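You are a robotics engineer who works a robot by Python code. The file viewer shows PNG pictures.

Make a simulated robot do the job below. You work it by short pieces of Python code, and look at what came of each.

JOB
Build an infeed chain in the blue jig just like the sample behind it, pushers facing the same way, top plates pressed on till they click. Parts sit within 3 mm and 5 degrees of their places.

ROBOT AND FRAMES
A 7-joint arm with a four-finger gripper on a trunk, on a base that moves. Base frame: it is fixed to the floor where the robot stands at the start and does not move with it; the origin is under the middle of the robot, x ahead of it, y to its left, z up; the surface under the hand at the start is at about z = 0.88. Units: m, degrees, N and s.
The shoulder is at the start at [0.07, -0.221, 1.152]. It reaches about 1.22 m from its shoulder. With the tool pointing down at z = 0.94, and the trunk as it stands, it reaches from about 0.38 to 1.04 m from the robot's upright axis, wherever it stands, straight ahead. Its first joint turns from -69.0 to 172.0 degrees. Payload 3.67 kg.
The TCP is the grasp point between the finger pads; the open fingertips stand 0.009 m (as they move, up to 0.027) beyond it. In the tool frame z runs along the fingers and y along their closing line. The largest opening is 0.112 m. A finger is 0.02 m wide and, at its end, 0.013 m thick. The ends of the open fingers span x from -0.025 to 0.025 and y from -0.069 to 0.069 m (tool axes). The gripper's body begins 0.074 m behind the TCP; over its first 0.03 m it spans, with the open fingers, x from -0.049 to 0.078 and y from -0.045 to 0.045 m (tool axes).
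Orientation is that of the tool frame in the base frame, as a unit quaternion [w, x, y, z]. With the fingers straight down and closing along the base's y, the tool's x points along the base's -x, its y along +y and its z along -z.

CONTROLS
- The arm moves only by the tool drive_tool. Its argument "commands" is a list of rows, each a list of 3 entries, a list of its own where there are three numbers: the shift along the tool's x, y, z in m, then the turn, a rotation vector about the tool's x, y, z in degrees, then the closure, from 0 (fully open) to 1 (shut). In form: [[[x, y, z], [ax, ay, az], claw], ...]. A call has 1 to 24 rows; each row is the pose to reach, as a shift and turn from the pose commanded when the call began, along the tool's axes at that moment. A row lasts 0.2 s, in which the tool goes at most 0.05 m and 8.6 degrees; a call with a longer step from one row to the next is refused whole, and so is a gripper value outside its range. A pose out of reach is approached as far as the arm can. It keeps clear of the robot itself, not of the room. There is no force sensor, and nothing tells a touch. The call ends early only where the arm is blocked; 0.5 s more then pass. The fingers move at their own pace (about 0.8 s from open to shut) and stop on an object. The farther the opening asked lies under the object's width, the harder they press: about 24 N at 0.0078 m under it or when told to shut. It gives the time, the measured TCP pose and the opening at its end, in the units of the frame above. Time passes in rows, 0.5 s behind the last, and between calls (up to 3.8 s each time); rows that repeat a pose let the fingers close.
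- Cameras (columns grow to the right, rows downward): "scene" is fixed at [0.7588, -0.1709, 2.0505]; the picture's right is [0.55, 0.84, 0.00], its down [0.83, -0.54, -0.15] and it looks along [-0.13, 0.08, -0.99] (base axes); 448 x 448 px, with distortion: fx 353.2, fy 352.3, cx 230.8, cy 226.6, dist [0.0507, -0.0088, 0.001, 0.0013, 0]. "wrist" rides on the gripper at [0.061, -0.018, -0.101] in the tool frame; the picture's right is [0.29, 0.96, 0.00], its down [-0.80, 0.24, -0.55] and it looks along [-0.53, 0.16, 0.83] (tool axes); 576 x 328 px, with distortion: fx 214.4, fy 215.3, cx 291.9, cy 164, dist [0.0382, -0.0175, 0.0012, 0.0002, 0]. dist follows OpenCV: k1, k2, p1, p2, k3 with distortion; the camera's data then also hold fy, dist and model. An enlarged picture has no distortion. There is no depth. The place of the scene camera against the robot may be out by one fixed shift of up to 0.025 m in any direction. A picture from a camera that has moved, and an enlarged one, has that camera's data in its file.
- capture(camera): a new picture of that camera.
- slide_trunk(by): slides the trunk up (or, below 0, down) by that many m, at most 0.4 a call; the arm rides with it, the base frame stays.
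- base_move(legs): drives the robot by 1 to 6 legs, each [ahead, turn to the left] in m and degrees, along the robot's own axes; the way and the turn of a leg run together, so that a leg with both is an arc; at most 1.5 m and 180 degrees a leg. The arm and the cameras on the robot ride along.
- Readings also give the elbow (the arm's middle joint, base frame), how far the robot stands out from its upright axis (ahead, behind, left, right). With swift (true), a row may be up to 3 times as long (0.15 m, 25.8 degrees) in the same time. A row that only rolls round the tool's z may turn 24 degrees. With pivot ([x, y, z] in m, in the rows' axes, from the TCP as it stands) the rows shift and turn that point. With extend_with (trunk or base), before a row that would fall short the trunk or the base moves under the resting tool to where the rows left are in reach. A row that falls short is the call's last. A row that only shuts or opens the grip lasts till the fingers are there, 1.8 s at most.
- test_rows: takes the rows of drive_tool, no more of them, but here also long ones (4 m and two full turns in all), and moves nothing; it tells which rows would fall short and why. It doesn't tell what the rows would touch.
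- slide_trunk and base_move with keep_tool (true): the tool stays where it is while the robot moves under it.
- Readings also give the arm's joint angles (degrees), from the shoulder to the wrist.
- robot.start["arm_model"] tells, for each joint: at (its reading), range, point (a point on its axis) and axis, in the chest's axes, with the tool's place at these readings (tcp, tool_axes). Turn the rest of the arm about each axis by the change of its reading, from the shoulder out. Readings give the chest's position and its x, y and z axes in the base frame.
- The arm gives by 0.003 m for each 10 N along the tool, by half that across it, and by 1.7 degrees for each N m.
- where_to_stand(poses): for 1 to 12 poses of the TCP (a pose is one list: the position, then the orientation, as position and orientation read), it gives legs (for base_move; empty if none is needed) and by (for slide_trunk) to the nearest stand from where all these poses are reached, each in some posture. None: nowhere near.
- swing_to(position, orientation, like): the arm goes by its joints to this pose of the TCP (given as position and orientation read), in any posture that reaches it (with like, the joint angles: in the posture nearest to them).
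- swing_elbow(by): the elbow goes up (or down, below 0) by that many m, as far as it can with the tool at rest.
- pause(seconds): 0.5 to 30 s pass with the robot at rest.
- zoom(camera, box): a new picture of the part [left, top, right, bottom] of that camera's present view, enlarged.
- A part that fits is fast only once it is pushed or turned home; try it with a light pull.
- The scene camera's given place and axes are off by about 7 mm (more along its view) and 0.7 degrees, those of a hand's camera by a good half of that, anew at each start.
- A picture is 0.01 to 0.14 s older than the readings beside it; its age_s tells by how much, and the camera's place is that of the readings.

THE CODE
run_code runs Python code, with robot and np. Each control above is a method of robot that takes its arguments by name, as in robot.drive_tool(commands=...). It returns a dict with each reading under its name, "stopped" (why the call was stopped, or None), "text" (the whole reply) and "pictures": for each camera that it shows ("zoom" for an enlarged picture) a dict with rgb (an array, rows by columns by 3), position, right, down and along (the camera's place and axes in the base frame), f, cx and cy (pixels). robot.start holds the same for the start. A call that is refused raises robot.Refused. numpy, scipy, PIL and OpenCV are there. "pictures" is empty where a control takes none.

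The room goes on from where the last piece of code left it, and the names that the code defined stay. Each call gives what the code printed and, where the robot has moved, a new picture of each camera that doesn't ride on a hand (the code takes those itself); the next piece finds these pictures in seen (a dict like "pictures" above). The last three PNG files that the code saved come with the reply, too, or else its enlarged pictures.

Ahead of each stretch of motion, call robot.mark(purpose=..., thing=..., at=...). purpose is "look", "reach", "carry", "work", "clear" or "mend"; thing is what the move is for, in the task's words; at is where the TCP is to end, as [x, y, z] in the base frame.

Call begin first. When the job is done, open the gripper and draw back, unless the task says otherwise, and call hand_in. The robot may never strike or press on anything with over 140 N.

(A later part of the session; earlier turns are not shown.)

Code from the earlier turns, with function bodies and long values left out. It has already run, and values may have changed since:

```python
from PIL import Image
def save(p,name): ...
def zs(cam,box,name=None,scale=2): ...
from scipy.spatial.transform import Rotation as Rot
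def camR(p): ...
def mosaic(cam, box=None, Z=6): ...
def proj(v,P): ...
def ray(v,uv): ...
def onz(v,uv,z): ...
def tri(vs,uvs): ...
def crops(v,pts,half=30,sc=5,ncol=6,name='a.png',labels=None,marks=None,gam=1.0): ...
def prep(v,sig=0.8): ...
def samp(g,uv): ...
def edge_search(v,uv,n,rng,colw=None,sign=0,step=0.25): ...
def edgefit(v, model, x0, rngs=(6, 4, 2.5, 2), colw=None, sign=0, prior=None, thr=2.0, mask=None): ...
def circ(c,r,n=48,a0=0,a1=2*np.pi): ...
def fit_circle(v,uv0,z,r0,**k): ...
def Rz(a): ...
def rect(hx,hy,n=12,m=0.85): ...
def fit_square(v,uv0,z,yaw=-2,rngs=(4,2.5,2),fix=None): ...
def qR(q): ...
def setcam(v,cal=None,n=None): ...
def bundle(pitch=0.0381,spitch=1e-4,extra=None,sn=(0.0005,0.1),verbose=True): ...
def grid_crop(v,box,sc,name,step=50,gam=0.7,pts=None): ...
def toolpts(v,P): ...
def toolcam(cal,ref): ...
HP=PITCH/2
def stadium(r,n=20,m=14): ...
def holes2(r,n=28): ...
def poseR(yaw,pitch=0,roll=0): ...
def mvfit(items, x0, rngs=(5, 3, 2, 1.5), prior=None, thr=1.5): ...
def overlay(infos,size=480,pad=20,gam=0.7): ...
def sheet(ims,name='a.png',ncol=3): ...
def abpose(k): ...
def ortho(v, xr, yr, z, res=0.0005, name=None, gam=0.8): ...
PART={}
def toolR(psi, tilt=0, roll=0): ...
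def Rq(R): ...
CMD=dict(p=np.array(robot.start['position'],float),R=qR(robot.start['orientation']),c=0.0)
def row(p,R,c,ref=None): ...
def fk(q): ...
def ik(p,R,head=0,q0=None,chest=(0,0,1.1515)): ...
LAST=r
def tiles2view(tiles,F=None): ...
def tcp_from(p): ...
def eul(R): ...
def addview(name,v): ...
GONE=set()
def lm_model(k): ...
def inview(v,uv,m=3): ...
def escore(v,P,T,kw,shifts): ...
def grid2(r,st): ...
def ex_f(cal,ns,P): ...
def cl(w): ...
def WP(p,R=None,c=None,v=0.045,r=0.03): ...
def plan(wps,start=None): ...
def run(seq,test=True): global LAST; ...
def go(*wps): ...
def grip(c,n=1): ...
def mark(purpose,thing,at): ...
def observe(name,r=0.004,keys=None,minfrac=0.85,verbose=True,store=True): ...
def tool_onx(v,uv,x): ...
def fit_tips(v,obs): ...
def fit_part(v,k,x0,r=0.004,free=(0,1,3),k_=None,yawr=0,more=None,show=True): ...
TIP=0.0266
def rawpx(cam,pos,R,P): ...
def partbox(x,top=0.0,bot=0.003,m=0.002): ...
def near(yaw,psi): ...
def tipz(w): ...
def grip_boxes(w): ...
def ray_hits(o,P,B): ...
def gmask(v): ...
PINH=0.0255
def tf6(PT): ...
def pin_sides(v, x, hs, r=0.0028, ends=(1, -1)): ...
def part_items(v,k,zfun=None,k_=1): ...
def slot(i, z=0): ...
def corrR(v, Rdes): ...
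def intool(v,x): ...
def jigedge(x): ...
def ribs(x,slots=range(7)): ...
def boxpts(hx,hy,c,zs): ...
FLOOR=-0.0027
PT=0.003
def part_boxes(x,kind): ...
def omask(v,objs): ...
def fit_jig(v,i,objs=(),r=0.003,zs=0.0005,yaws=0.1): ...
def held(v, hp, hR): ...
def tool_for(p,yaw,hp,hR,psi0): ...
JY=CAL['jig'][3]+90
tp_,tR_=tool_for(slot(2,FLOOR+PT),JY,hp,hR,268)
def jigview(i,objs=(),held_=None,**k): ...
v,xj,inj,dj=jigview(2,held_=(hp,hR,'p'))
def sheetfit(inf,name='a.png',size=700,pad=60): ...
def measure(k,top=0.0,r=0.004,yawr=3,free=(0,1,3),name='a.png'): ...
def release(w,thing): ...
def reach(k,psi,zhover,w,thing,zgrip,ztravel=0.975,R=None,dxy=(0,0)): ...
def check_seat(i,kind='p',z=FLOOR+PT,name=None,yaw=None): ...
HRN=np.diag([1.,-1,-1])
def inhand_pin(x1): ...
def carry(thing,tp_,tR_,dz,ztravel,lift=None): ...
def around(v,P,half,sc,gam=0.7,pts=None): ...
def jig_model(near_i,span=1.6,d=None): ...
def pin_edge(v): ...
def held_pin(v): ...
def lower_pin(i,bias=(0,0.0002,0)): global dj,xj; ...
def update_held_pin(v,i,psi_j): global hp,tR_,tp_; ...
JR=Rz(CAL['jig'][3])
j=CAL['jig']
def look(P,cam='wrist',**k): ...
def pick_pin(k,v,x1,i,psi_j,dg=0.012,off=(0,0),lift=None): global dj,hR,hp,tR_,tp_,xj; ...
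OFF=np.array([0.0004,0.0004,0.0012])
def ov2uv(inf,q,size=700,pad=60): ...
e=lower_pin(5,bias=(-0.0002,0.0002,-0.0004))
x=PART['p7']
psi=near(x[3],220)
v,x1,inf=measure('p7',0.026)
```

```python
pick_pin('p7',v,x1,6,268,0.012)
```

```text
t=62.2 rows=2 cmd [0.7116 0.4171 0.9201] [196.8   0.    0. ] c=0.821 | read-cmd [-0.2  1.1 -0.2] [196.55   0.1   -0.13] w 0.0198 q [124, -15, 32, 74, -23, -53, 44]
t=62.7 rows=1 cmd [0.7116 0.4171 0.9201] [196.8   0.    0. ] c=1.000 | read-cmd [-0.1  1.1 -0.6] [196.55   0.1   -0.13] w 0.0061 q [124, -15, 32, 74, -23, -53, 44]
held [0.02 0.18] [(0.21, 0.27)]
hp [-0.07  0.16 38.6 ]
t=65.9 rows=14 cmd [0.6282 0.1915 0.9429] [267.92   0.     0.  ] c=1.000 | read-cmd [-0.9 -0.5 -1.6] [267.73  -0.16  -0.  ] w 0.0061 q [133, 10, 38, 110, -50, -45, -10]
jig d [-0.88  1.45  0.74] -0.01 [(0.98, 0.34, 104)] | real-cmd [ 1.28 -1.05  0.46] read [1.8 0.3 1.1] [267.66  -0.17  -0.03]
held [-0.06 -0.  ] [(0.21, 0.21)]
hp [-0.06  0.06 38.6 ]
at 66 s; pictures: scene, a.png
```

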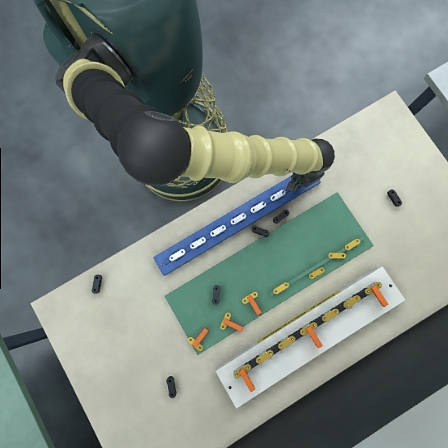

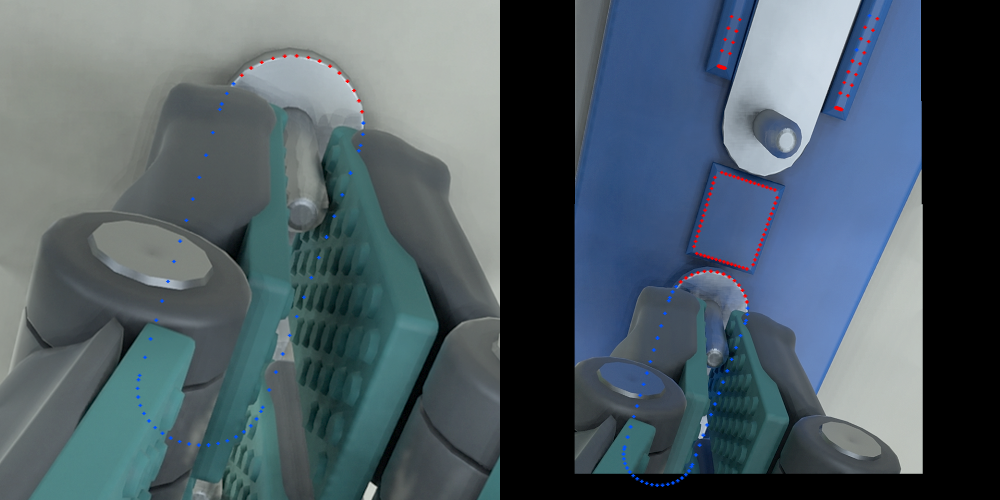

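```python
e=lower_pin(6,bias=(0,-0.0002,-0.0003))
assert np.abs(e[:2]).max()<0.8 and abs(e[2])<1.0
release(0.02,'pin plate')
LH=0.0187; KG=0.0137
x=PART['k6'];psi=near(x[3],220)
reach('k6',psi,x[2]+0.012+TIP,0.034,'inner link',x[2]-KG+TIP)
v,x1,inf=measure('k6',0.0)
SEAT={};ims=[]
for i in range(7):
    SEAT[i],im=check_seat(i);ims.append(im)
sheet(ims,'c.png',4)
```

```text
t=66.6 rows=2 cmd [0.6273 0.1928 0.934 ] [267.92   0.     0.  ] c=1.000 | read-cmd [ 0.6 -0.7  0.4] [267.57  -0.16  -0.  ] w 0.0061 q [132, 10, 38, 110, -51, -45, -9]
jig d [-0.73  0.91 -0.09] -0.0 [(0.99, 0.37, 100)] | real-cmd [ 1.13 -0.51  1.29] read [ 1.1 -0.2  0.7] [267.62  -0.14  -0.1 ]
held [-0.05 -0.02] [(0.21, 0.18)]
part - seat [-0.26  0.42  0.16]
t=67.4 rows=1 cmd [0.6273 0.1928 0.934 ] [267.92   0.     0.  ] c=0.821 | read-cmd [-0.8  0.4 -0.6] [267.57  -0.16  -0.  ] w 0.0199 q [132, 10, 38, 110, -51, -45, -9]
t=71.1 rows=16 cmd [0.8408 0.4308 0.9358] [175.06   0.     0.  ] c=0.696 | read-cmd [0.7 0.8 0.4] [174.96  -0.01   0.11] w 0.0337 q [112, -17, 26, 46, -19, -68, 54]
k6 at [ 0.8406  0.4309  0.8984 -5.0052 -0.     -0.    ] d [-0.67 -0.3   0.  ] [-0.06 -0.   -0.  ] [(0.79, 0.17)] vis [1.0] read [ 2.4  0.4 -0.5] [174.95   0.06   0.05]
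seat 0 across -0.21 along -0.34 yaw -0.04 [(1.0, 0.16)]
seat 1 across 0.25 along -0.54 yaw -0.06 [(1.0, 0.2)]
seat 2 across -0.41 along -0.46 yaw -0.22 [(1.0, 0.16)]
seat 3 across 0.12 along 0.04 yaw -0.15 [(1.0, 0.19)]
seat 4 across 0.45 along 0.43 yaw -0.05 [(0.97, 0.2)]
seat 5 across -0.11 along 0.40 yaw -0.21 [(0.96, 0.18)]
seat 6 across -0.52 along 0.83 yaw -0.17 [(0.93, 0.17)]
at 71 s; pictures: scene, b.png, a.png, c.png
```

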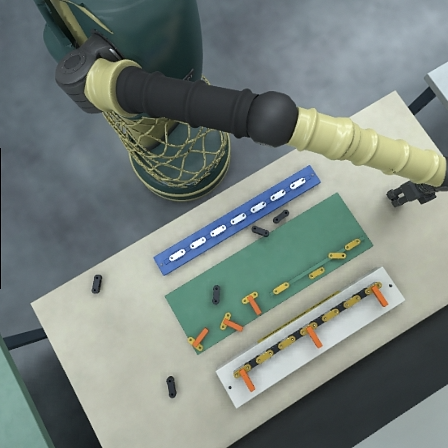

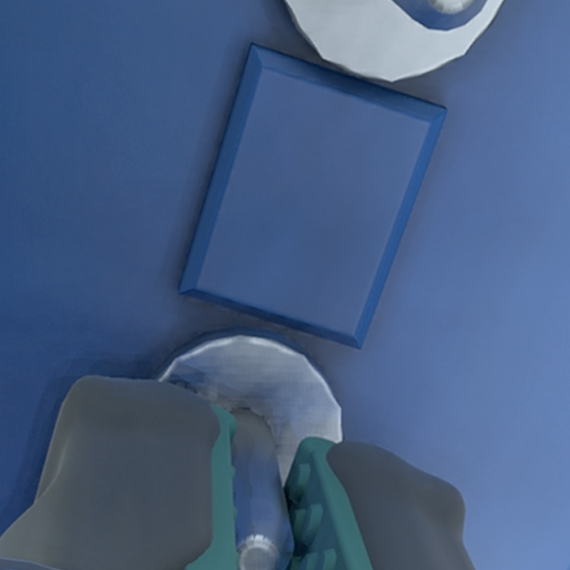

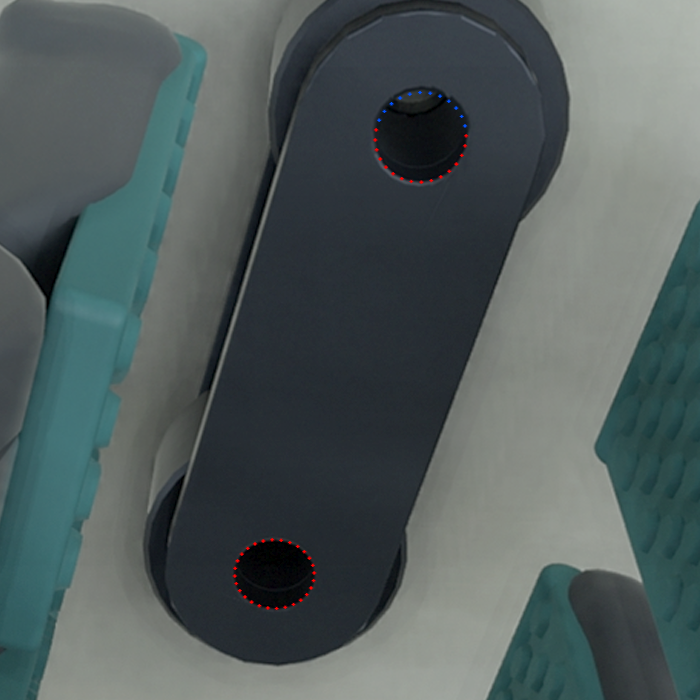

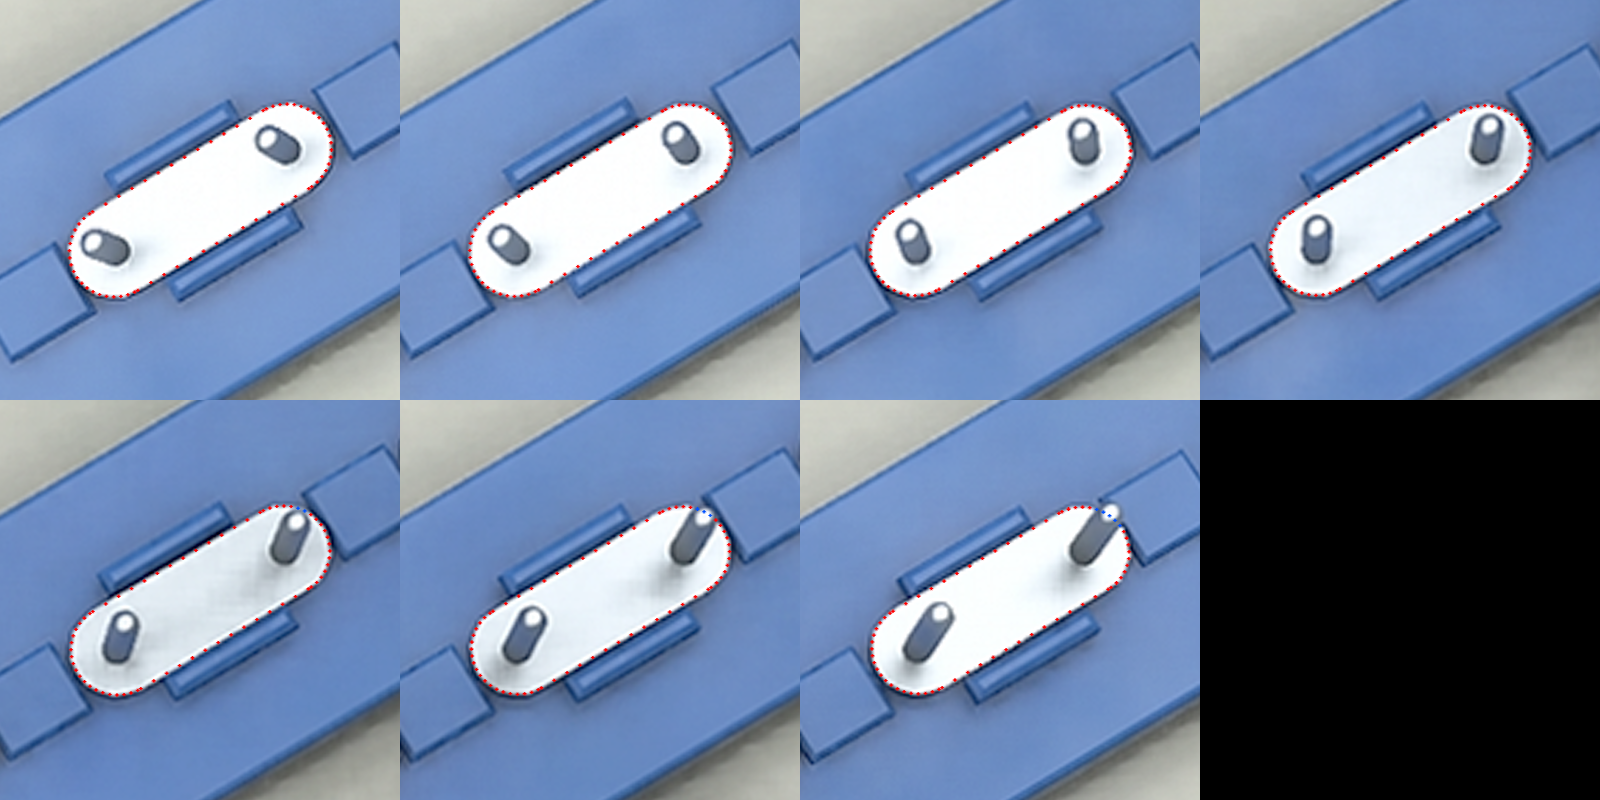

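```python
def link_items(v,k_=2):
    m=gmask(v); return [(v,tf6(holes2(0.0033,36)),dict(sign=1,k=k_,mask=m,thr=0.4)),(v,tf6(stadium(0.0089)),dict(k=k_,mask=m,thr=0.6,w=0.5))]
def fit6(items,x0,sig,r=0.0015,rngs=(3,2,1.5)):
    x0=np.array(x0,float);xs=x0.copy()
    if r:
        G=grid2(r,0.0002); sc=0
        for v_,mo,kw in items:
            P,T=mo(x0); keep=kw['mask'](proj(v_,P),P)>0
            if keep.sum()>3: sc=sc+escore(v_,P[keep],T[keep],kw,G)*keep.sum()*kw.get('w',1)
        xs[:3]+=G[np.argmax(sc)]
    return mvfit(items,xs,rngs=rngs,prior=lambda x:(x-x0)/np.array(sig))
def q(inf): return [(i['frac'],i['rms']) for i in inf]
x2,inf=fit6(link_items(v),x1,[.01,.01,.002,5,1e-3,1e-3]);print(x2,x2-x1,q(inf));im0=overlay(inf,600,pad=30)
x1=x2.copy();x1[2]=PART['k6'][2] if abs(x2[2]-PART['k6'][2])>0.0015 else x2[2]
def down_grip(x1,v,dg,off=(0,0),wr=(0.017,0.023),c=1.0,speed=0.02,tilt=0):
    psi=eul(CMD['R'])[0]; psi+=near(x1[3],psi)-eul(v['TR'])[0]; R=toolR(psi,tilt)
    go(WP(x1[:3]+R@[off[0],off[1],-(TIP-dg)]-OFF,R,v=speed)); grip(c)
    assert wr[0]<LAST['grip_width']<wr[1]
down_grip(x1,v,KG)
hp=np.array([0,0,TIP-KG]);hR=HRN
vg=look(partbox(x1));vg['w']=LAST['grip_width']
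xh,inf=fit6(link_items(vg),held(vg,hp,hR),[.003,.001,.001,1,1e-3,1e-3]);print(q(inf));a,b=intool(vg,xh);print(a*1e3,Rot.from_matrix(HRN.T@b).as_euler('ZYX',degrees=True))
sheet([im0,overlay(inf,600,pad=30)],'a.png',2)
```

```text
[ 0.8403  0.4308  0.899  -4.9663 -0.     -0.    ] [-0.0003 -0.0001  0.0006  0.0389  0.      0.    ] [(0.83, 0.2), (0.74, 0.34)]
t=72.0 rows=2 cmd [0.8399 0.4304 0.9107] [175.14   0.     0.  ] c=0.696 | read-cmd [ 0.2 -1.1  0.7] [174.96   0.     0.  ] w 0.0337 q [111, -17, 25, 47, -19, -66, 54]
t=72.6 rows=1 cmd [0.8399 0.4304 0.9107] [175.14   0.     0.  ] c=1.000 | read-cmd [-0.5  0.3 -1. ] [174.96   0.     0.  ] w 0.0208 q [111, -17, 25, 47, -19, -66, 54]
[(0.96, 0.21), (0.63, 0.37)]
[-0.5769  0.0324 12.4764] [0.0083 0.     0.    ]
at 73 s; pictures: scene, a.png
```

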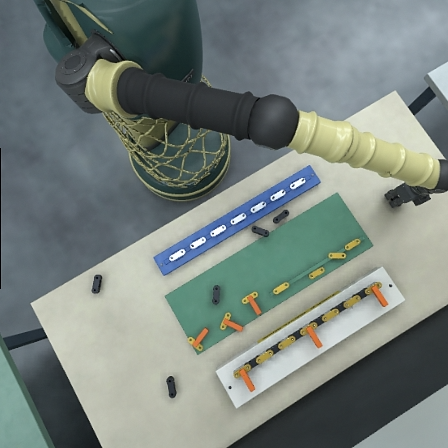

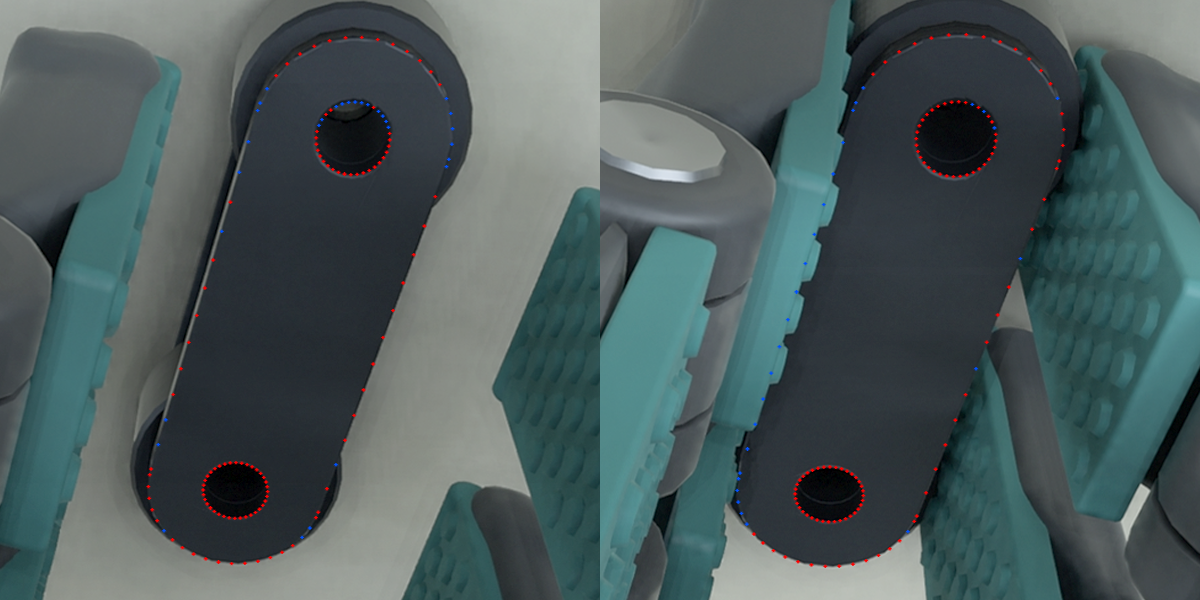

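```python
hp,_=intool(vg,xh);hR=HRN;GONE.add('k6')
def pinpos(i,e,z=0): # pin of seat i at its +y (e=1) or -y (e=-1) end
    x=SEAT[i]; a=poseR(x[3])@[HP,0,0]; a*=np.sign(a[1])*e; return np.r_[(x[:3]+a)[:2],slot(i,FLOOR+PT)[2]+z]
def link_target(i,z=LH):
    a,b=pinpos(i,1,z),pinpos(i+1,-1,z); d=b-a; return (a+b)/2,np.degrees(np.arctan2(d[1],d[0])),np.linalg.norm(d)
def hover_link(i,psi_j):
    global tp_,tR_
    c,yaw,L=link_target(i);print('target',c,yaw,L)
    tp_,tR_=tool_for(c,yaw,hp,hR,psi_j); carry('inner link',tp_,tR_,PINH+0.004,0.975)
def view_link(i):
    global hp,xj,dj
    s=np.sign(CMD['R'][1,0]); c=slot(i+0.5); inear=i if s<0 else i+1
    P=np.r_[c+np.array([[a,b,0] for a in (-.016,.016) for b in (s*0.085,0)]),partbox(np.r_[CMD['p']+CMD['R']@hp,eul(CMD['R'])[0],0,0])]
    v=look(P);v['w']=LAST['grip_width']
    xh,inh=fit6(link_items(v),held(v,hp,hR),[.003,.001,.001,1,1e-3,1e-3]);a,b=intool(v,xh);print('held',np.round(a*1e3,2),np.round(Rot.from_matrix(HRN.T@b).as_euler('ZYX',degrees=True),2),q(inh));hp=a
    objs=[(xh,'k')]+[(np.r_[slot(n+.5,FLOOR+PT+LH),JY,0,0],'k') for n in LINKED]
    xj,inj,dj=fit_jig(v,inear,objs+[(SEAT[inear],'p')],zs=0.0004)
    print('jig d',np.round(dj[:3]*1e3,2),round(dj[3],2),q(inj),len(inj[0]['uv']),'| real-cmd',np.round((OFF-dj[:3])*1e3,2),'read',np.round((v['tp']-v['cmd'])*1e3,1),np.round(eul(v['tR']),2))
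    x0=SEAT[inear]+np.r_[dj[:3],0,0,0]
    xp,inp=fit6([(v,tf6(stadium(0.0088)),dict(k=2,mask=omask(v,objs),sign=-1))],x0,[.002,.002,1e-6,.3,1e-3,1e-3],r=0.001);print('near plate vs scene estimate',np.round((xp-x0)[:2]*1e3,2),round(xp[3]-x0[3],2),q(inp))
    c,yaw,L=link_target(i); e=c+dj[:3]+(xp-x0)[:3]*0.5-xh[:3]; ey=(yaw-xh[3]+90)%180-90
    print('to go',np.round(e*1e3,2),'yaw',round(ey,2)); sheetfit(inh+inj+inp,'a.png',900,30); return v,e,ey
LINKED=[]
hover_link(5,268); v,e,ey=view_link(5)
```

```text
target [0.6269 0.1546 0.9152] 88.71322517062352 0.038439104017075995
t=76.2 rows=16 cmd [0.6266 0.1536 0.956 ] [268.71   0.     0.  ] c=1.000 | read-cmd [-0.2  0.3 -0.7] [268.7   -0.16   0.16] w 0.0205 q [136, 14, 36, 114, -51, -45, -11]
held [-0.6   0.03 12.54] [ 0.04  0.   -0.  ] [(0.72, 0.37), (0.57, 0.38)]
jig d [-0.52  0.28  0.97] -0.02 [(0.96, 0.32)] 137 | real-cmd [0.92 0.12 0.23] read [0.8 0.2 0.5] [268.61  -0.24   0.09]
near plate vs scene estimate [-0.13 -0.32] 0.17 [(0.6, 0.34)]
to go [ -0.62   0.04 -28.47] yaw 0.06
at 76 s; pictures: scene, a.png
```

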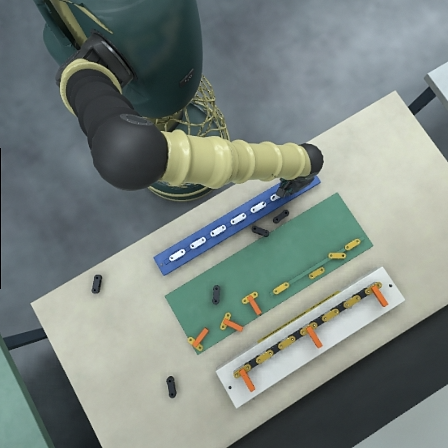

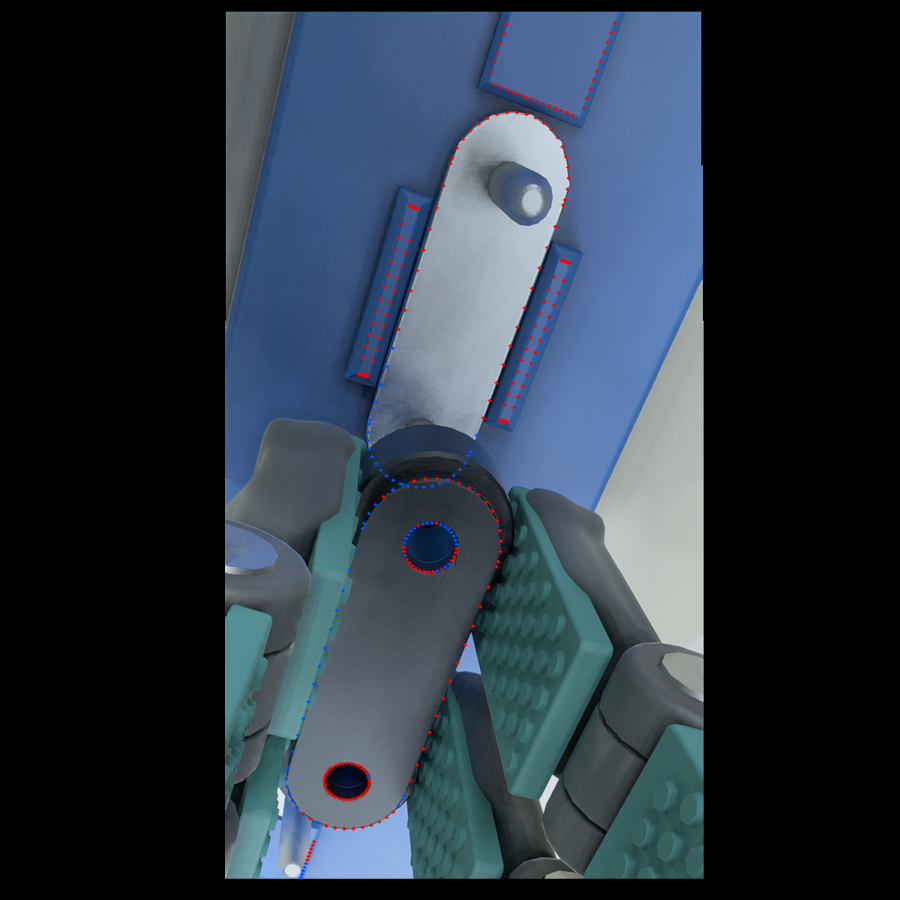

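```python
def step_to(e,ey,dz,v=0.005,lat_first=0.002):
    p=CMD['p']+[e[0],e[1],0];R=Rz(ey)@CMD['R'] if abs(ey)>0.15 else CMD['R']
    return go(WP(p+[0,0,-min(lat_first,dz/2)],R,r=0.001,v=v),WP(p+[0,0,-dz],v=v))
step_to(e,ey,0.010)
v,e,ey=view_link(5)
```

```text
t=77.1 rows=3 cmd [0.6259 0.1537 0.946 ] [268.71   0.     0.  ] c=1.000 | read-cmd [-0.   0.5  0.6] [268.62  -0.16   0.16] w 0.0205 q [135, 13, 36, 114, -52, -44, -11]
held [-0.59 -0.01 12.51] [ 0.15  0.   -0.  ] [(0.74, 0.42), (0.56, 0.32)]
jig d [-1.04 -0.08  0.59] 0.06 [(0.96, 0.33)] 136 | real-cmd [1.44 0.48 0.61] read [0.4 1.  0.7] [268.73  -0.15   0.13]
near plate vs scene estimate [0.02 0.01] -0.07 [(0.54, 0.29)]
to go [ -0.49  -0.16 -18.87] yaw -0.16
at 77 s; pictures: scene, a.png
```

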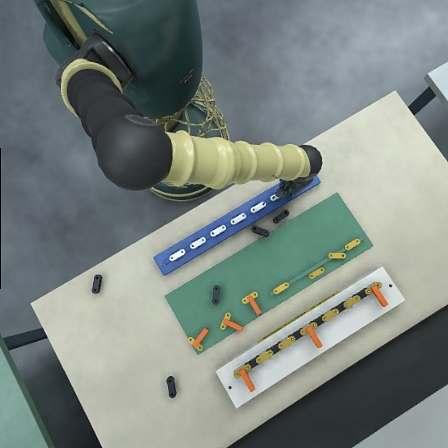

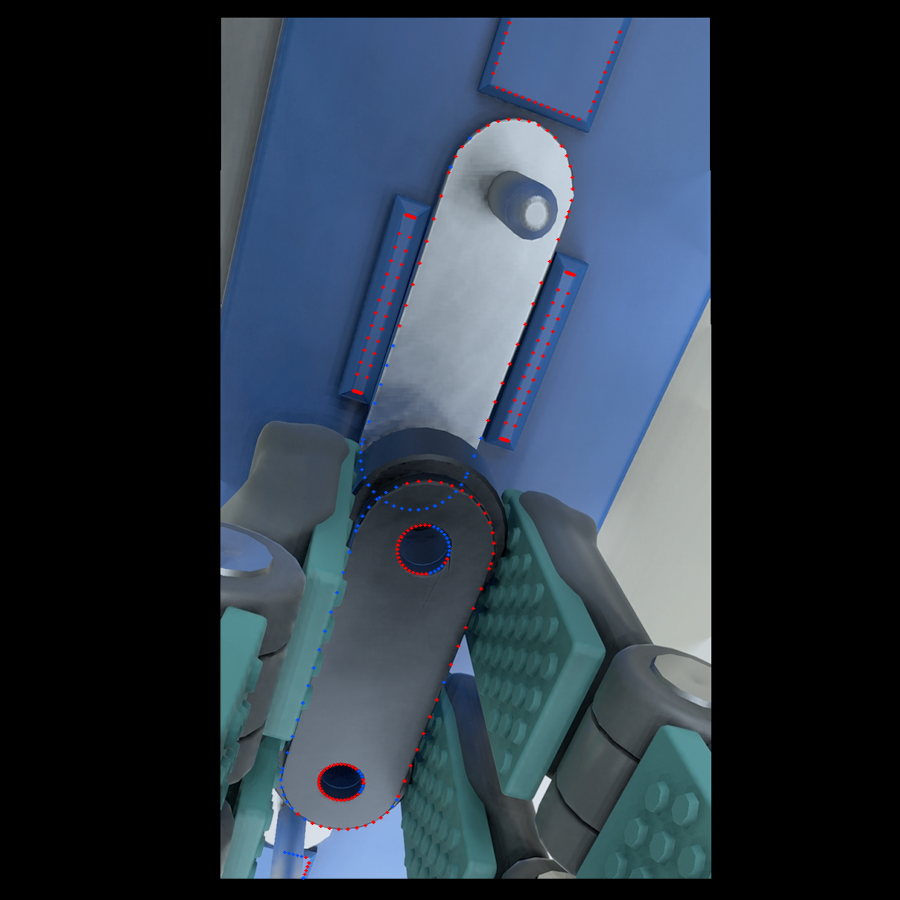

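```python
step_to(e*0.8,0,-e[2]+0.0002,v=0.01)
v,e,ey=view_link(5)
Image.fromarray(around(v,v['TP']+v['TR']@hp,330,1.3,gam=0.55)).save('b.png')
```

```text
t=78.0 rows=3 cmd [0.6255 0.1535 0.9269] [268.71   0.     0.  ] c=1.000 | read-cmd [-0.3  0.7  0.1] [268.62  -0.16   0.16] w 0.0205 q [134, 13, 36, 114, -53, -43, -10]
held [-0.43  0.02 12.45] [ 0.6  0.  -0. ] [(0.42, 0.32), (0.47, 0.4)]
jig d [-0.64  0.09 -0.09] -0.0 [(0.97, 0.35)] 126 | real-cmd [1.04 0.31 1.29] read [0.5 0.6 1.7] [268.6   -0.09   0.13]
near plate vs scene estimate [-0.22 -0.15] 0.36 [(0.51, 0.3)]
to go [ 0.22  0.23 -0.54] yaw -0.49
at 78 s; pictures: scene, a.png, b.png
```

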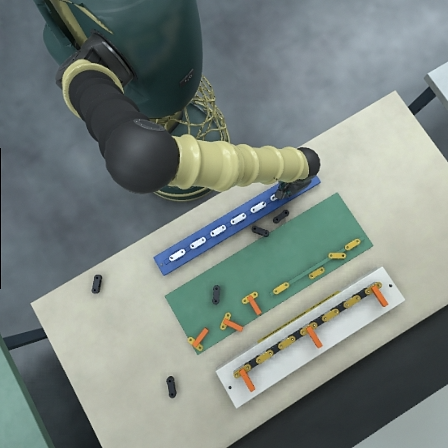

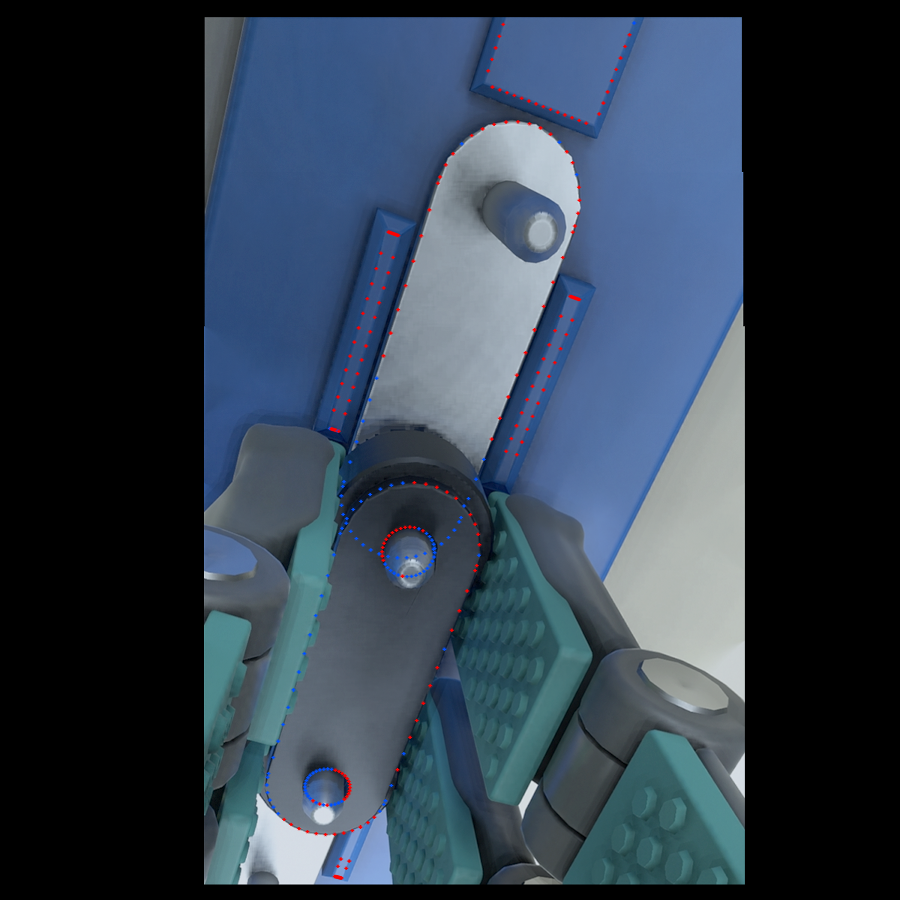

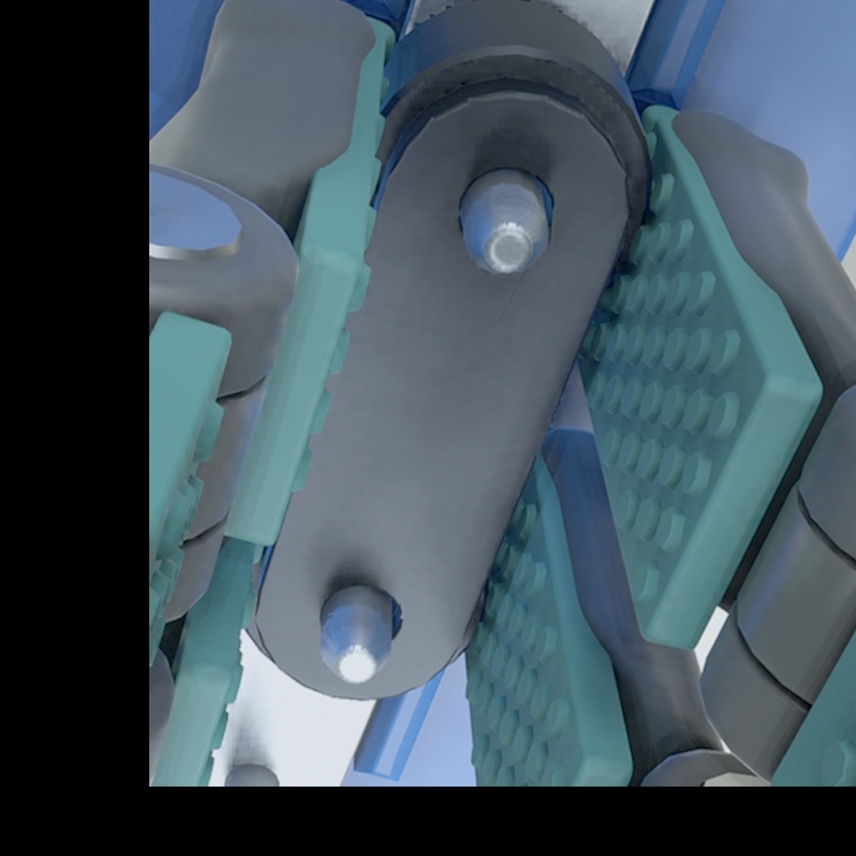

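```python
LINKED.append(5)
release(0.032,'inner link')
x=PART['k3'];psi=near(x[3],268)
reach('k3',psi,x[2]+0.012+TIP,0.028,'inner link',x[2]-0.011+TIP,ztravel=0.968,dxy=(0.0015,0))
def measure_link(k,tiltfree=False):
    x=PART[k]; v=look(partbox(x,0,m=0.004)); v['w']=LAST['grip_width']
    x1,inf=fit6(link_items(v),x,[.01,.01,.0007,5,3 if tiltfree else 1e-3,2 if tiltfree else 1e-3],r=0.003)
    print(k,'at',x1,'d',np.round((x1-x)[:3]*1e3,2),np.round((x1-x)[3:],2),q(inf),'read',np.round((v['tp']-v['cmd'])*1e3,1),np.round(eul(v['tR']),2),'w',v['w'])
    sheetfit(inf,'a.png',700,120); return v,x1,inf
v,x1,inf=measure_link('k3')
v2=look(np.array([[X,Y,Z] for X in (0.02,0.095) for Y in (0.08,0.14) for Z in (-0.003,)])@JR.T+j[:3]);v2['w']=v['w']
pts=np.array([[X,Y,Z] for X,Z in ((0.035,-0.0037),(0.035,-0.0165),(0.09,-0.0105)) for Y in np.arange(0.06,0.16,0.004)])@JR.T+j[:3]+(x1-x)[:3]
grid_crop(v2,[0,0,v2['rgb'].shape[1],v2['rgb'].shape[0]],1,'b.png',pts=proj(v2,pts),step=0)
```

```text
t=78.6 rows=1 cmd [0.6255 0.1535 0.9269] [268.71   0.     0.  ] c=0.714 | read-cmd [-0.7  0.8 -0.3] [268.62  -0.24   0.08] w 0.0324 q [134, 13, 36, 114, -53, -43, -10]
t=80.3 rows=6 cmd [0.6907 0.0853 0.9358] [273.66   0.     0.  ] c=0.750 | read-cmd [-0.2  1.6  0.2] [273.49  -0.08  -0.08] w 0.0279 q [133, 21, 33, 111, -54, -47, -23]
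k3 at [ 0.6894  0.0856  0.8994 93.6923  0.      0.    ] d [-0.17 -0.07  0.92] [0.03 0.   0.  ] [(1.0, 0.3), (0.79, 0.47)] read [0.4 0.6 0.6] [273.35  -0.07  -0.16] w 0.0279
at 80 s; pictures: scene, a.png, b.png
```

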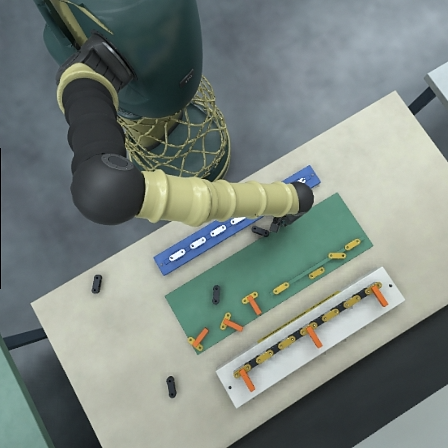

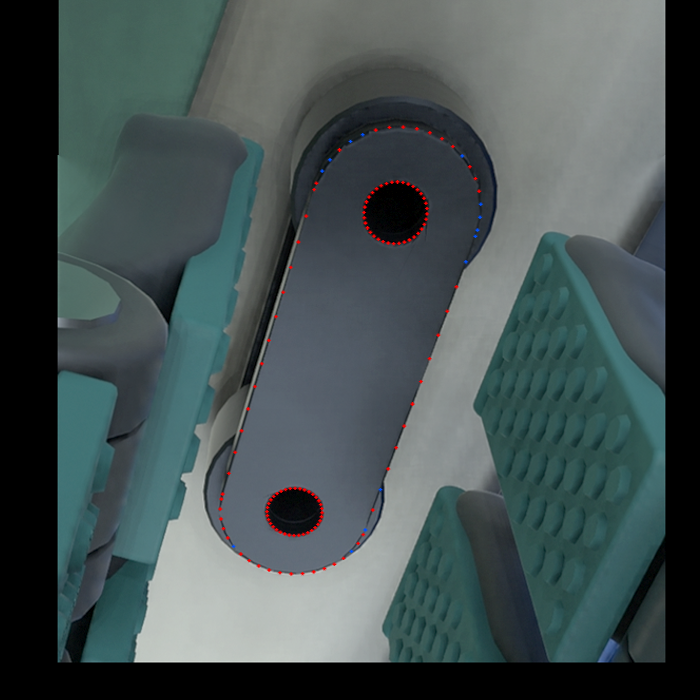

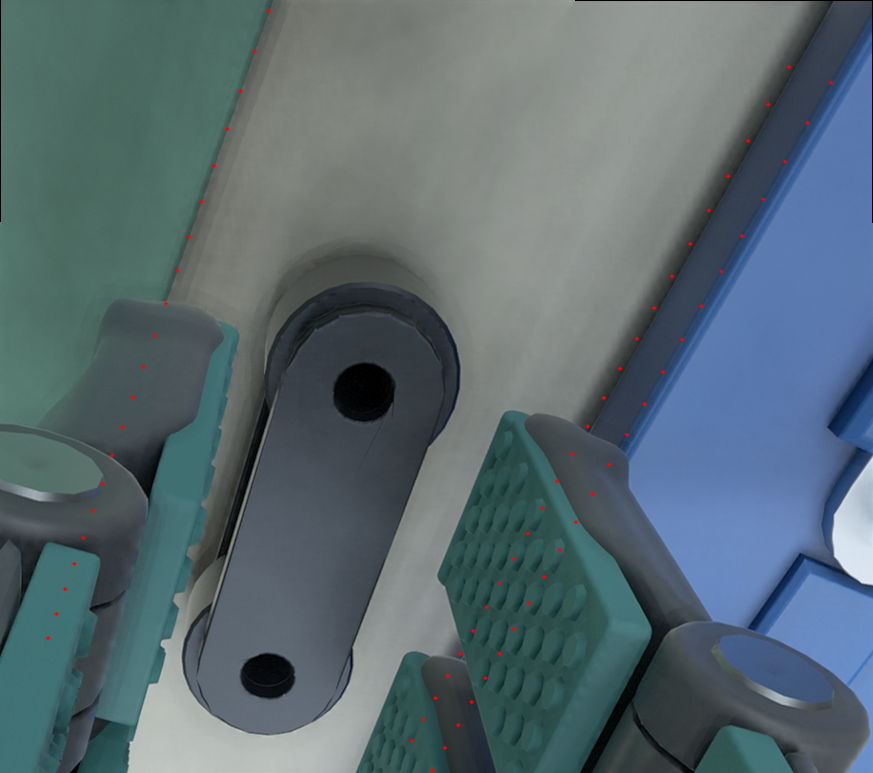

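```python
def pick_link(k,v,x1,i,psi_j,dg=KG,off=(0,0),tilt=0,speed=0.02):
    global hp,hR
    down_grip(x1,v,dg,off,speed=speed,tilt=tilt); hp=np.array([-off[0],0,TIP-dg]);hR=HRN
    vg=look(partbox(x1));vg['w']=LAST['grip_width']
    xh,inf=fit6(link_items(vg),held(vg,hp,hR),[.003,.001,.001,1,0.3 if tilt else 1e-3,1e-3]);a,b=intool(vg,xh);print('in hand',np.round(a*1e3,2),np.round(Rot.from_matrix(HRN.T@b).as_euler('ZYX',degrees=True),2),q(inf))
    sheetfit(inf,'b.png',500,30); assert np.abs(a-hp).max()<0.002; hp=a;GONE.add(k)
    hover_link(i,psi_j); return view_link(i)
v,e,ey=pick_link('k3',v,x1,4,268,dg=0.011,off=(0,-0.0017),speed=0.012)
```

```text
t=81.4 rows=3 cmd [0.6907 0.0853 0.9138] [274.   0.   0.] c=0.750 | read-cmd [-0.7 -0.5  0.6] [273.97  -0.17  -0.16] w 0.0279 q [132, 21, 32, 111, -56, -46, -22]
t=82.0 rows=1 cmd [0.6907 0.0853 0.9138] [274.   0.   0.] c=1.000 | read-cmd [-0.4 -0.7  0.5] [273.89  -0.17  -0.16] w 0.0209 q [132, 21, 32, 111, -56, -46, -23]
in hand [-1.08  0.04 15.58] [-0.08  0.    0.  ] [(0.96, 0.32), (0.56, 0.41)]
target [0.6246 0.0783 0.9152] 88.89047237998273 0.037996984992746154
t=83.5 rows=5 cmd [0.6242 0.0768 0.9591] [268.89   0.     0.  ] c=1.000 | read-cmd [-0.8  1.3  0.1] [268.87   0.    -0.16] w 0.0209 q [139, 21, 32, 120, -54, -45, -13]
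held [-1.14 -0.   15.7 ] [ 0.04 -0.    0.  ] [(0.81, 0.37), (0.56, 0.33)]
jig d [ 0.33 -0.25  0.82] 0.05 [(1.0, 0.34)] 128 | real-cmd [0.07 0.65 0.38] read [-0.   1.2  0.8] [268.83   0.05  -0.13]
near plate vs scene estimate [-0.06 -0.26] -0.01 [(0.65, 0.38)]
to go [  0.29  -0.43 -28.56] yaw 0.02
at 83 s; pictures: scene, b.png, a.png
```

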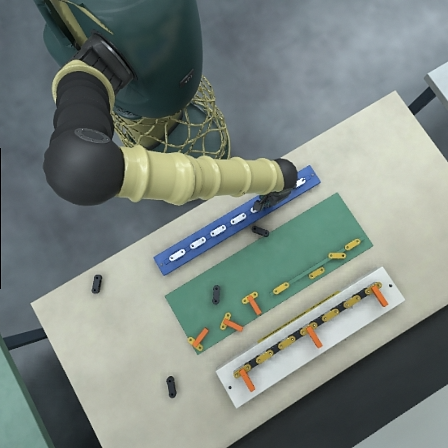

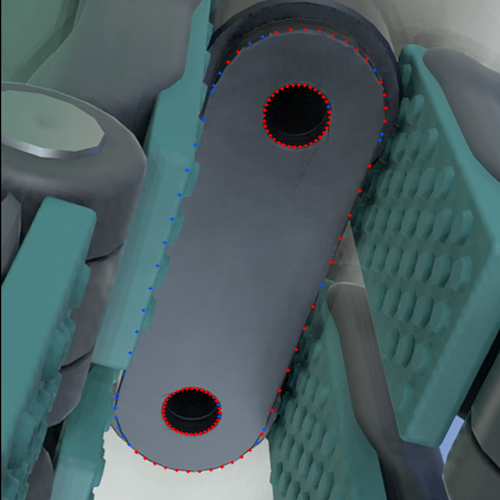

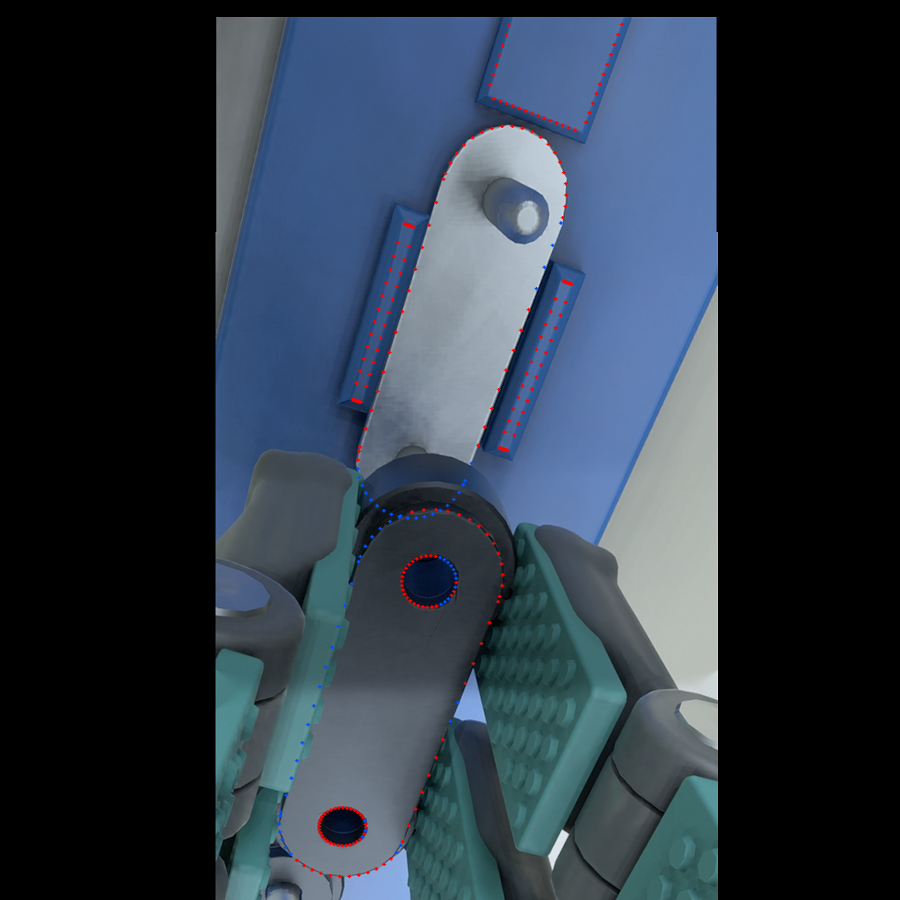

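```python
def lower_link(i,e,ey):
    p=CMD['p']+[e[0]-0.0002,e[1],0];R=Rz(ey)@CMD['R'] if abs(ey)>0.15 else CMD['R']
    go(WP(p+[0,0,-0.002],R,r=0.001,v=0.005),WP(p+[0,0,-0.009],v=0.005,r=0),WP(p+[0,0,e[2]-0.0007],v=0.011))
    v,e,ey=view_link(i); Image.fromarray(around(v,v['TP']+v['TR']@hp,300,1.1,gam=0.55)).save('b.png'); return v,e,ey
v,e,ey=lower_link(4,e,ey)
```

```text
t=84.7 rows=4 cmd [0.6243 0.0764 0.9298] [268.89   0.     0.  ] c=1.000 | read-cmd [-1.2  1.  -0.3] [268.87  -0.08  -0.08] w 0.0209 q [137, 19, 31, 120, -56, -42, -12]
held [-0.95 -0.03 15.73] [ 0.33 -0.   -0.  ] [(0.38, 0.36), (0.4, 0.48)]
jig d [ 0.23 -0.16  0.02] -0.11 [(1.0, 0.31)] 113 | real-cmd [0.17 0.56 1.18] read [0.6 1.2 0.8] [268.71  -0.04  -0.02]
near plate vs scene estimate [-0.06 -0.61] -0.02 [(0.46, 0.36)]
to go [ 0.05  0.08 -0.07] yaw -0.15
at 85 s; pictures: scene, a.png, b.png
```

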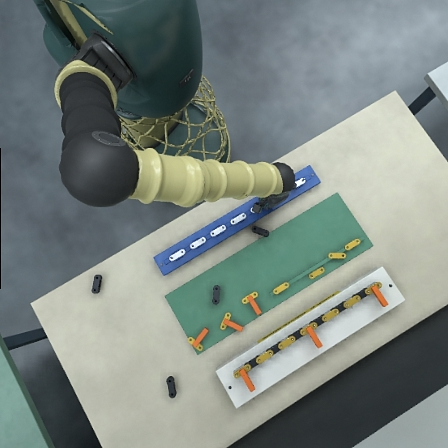

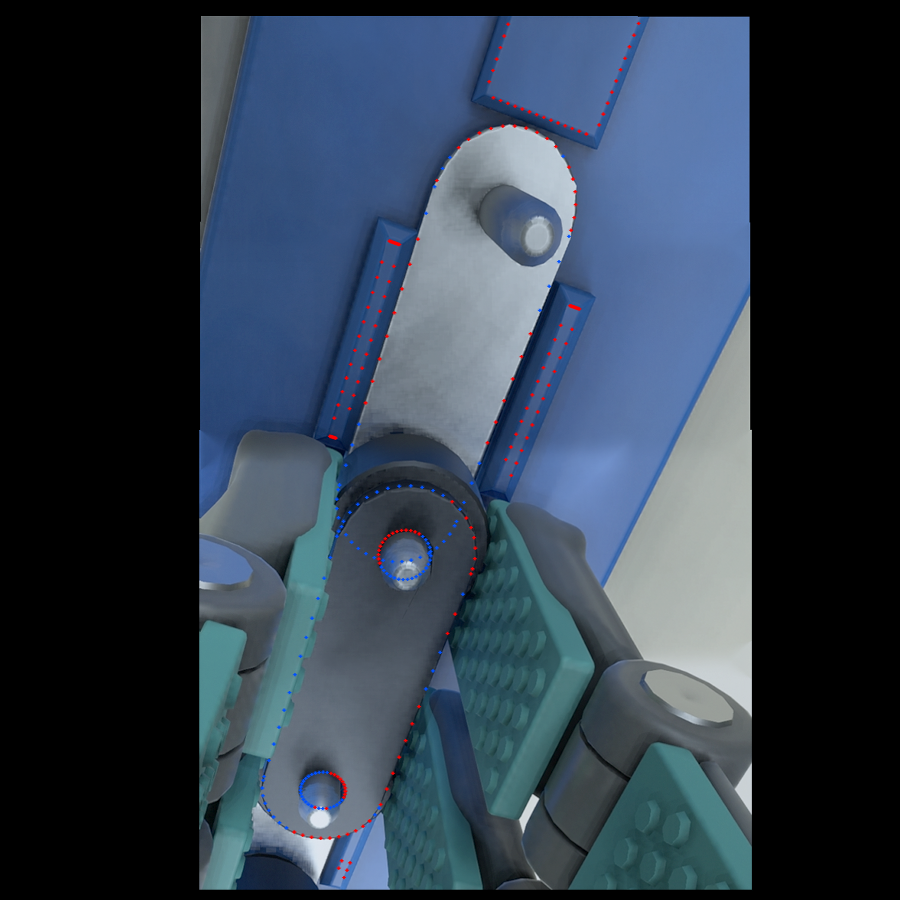

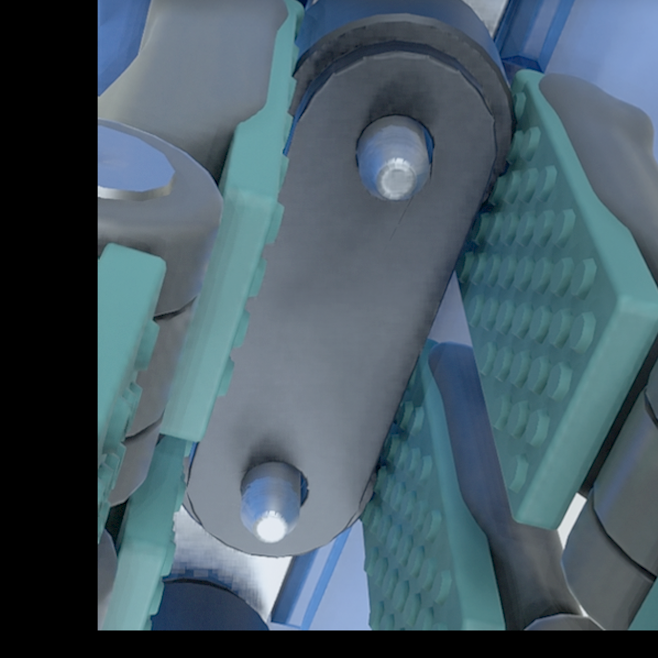

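```python
LINKED.append(4);SEAT[4][1]-=0.0004
release(0.032,'inner link')
x=PART['k2'];psi=near(x[3],230);R=toolR(psi,-6.8);print(R[:,0],poseR(*x[3:6])[:,0])
H=x[:3]+R@[-0.0035,-0.0012,-(TIP+0.012)]
reach('k2',psi,H[2],0.028,'inner link',x[2]-0.012+TIP,ztravel=0.968,R=R,dxy=H[:2]-x[:2])
v,x1,inf=measure_link('k2',True)
```

```text
t=85.2 rows=1 cmd [0.6243 0.0764 0.9298] [268.89   0.     0.  ] c=0.714 | read-cmd [-0.7  0.6 -0.6] [268.87  -0.16  -0.16] w 0.0322 q [137, 19, 31, 120, -56, -42, -12]
[-0.8174 -0.5638 -0.1184] [0.8174 0.5638 0.1184]
t=87.9 rows=11 cmd [ 0.6914 -0.0006  0.9391] [214.59  -6.8    0.  ] c=0.750 | read-cmd [-0.8 -0.1 -0.9] [214.5   -6.89  -0.14] w 0.0279 q [144, 18, 15, 119, -47, -29, 25]
k2 at [ 0.6921  0.0009  0.903  34.7902 -5.704  -4.7979] d [ 0.08 -0.49  1.46] [ 0.2  1.1 -4.8] [(0.88, 0.18), (0.74, 0.34)] read [ 0.8 -0.1  0.1] [214.41  -6.76  -0.06] w 0.0279
at 88 s; pictures: scene, a.png
```

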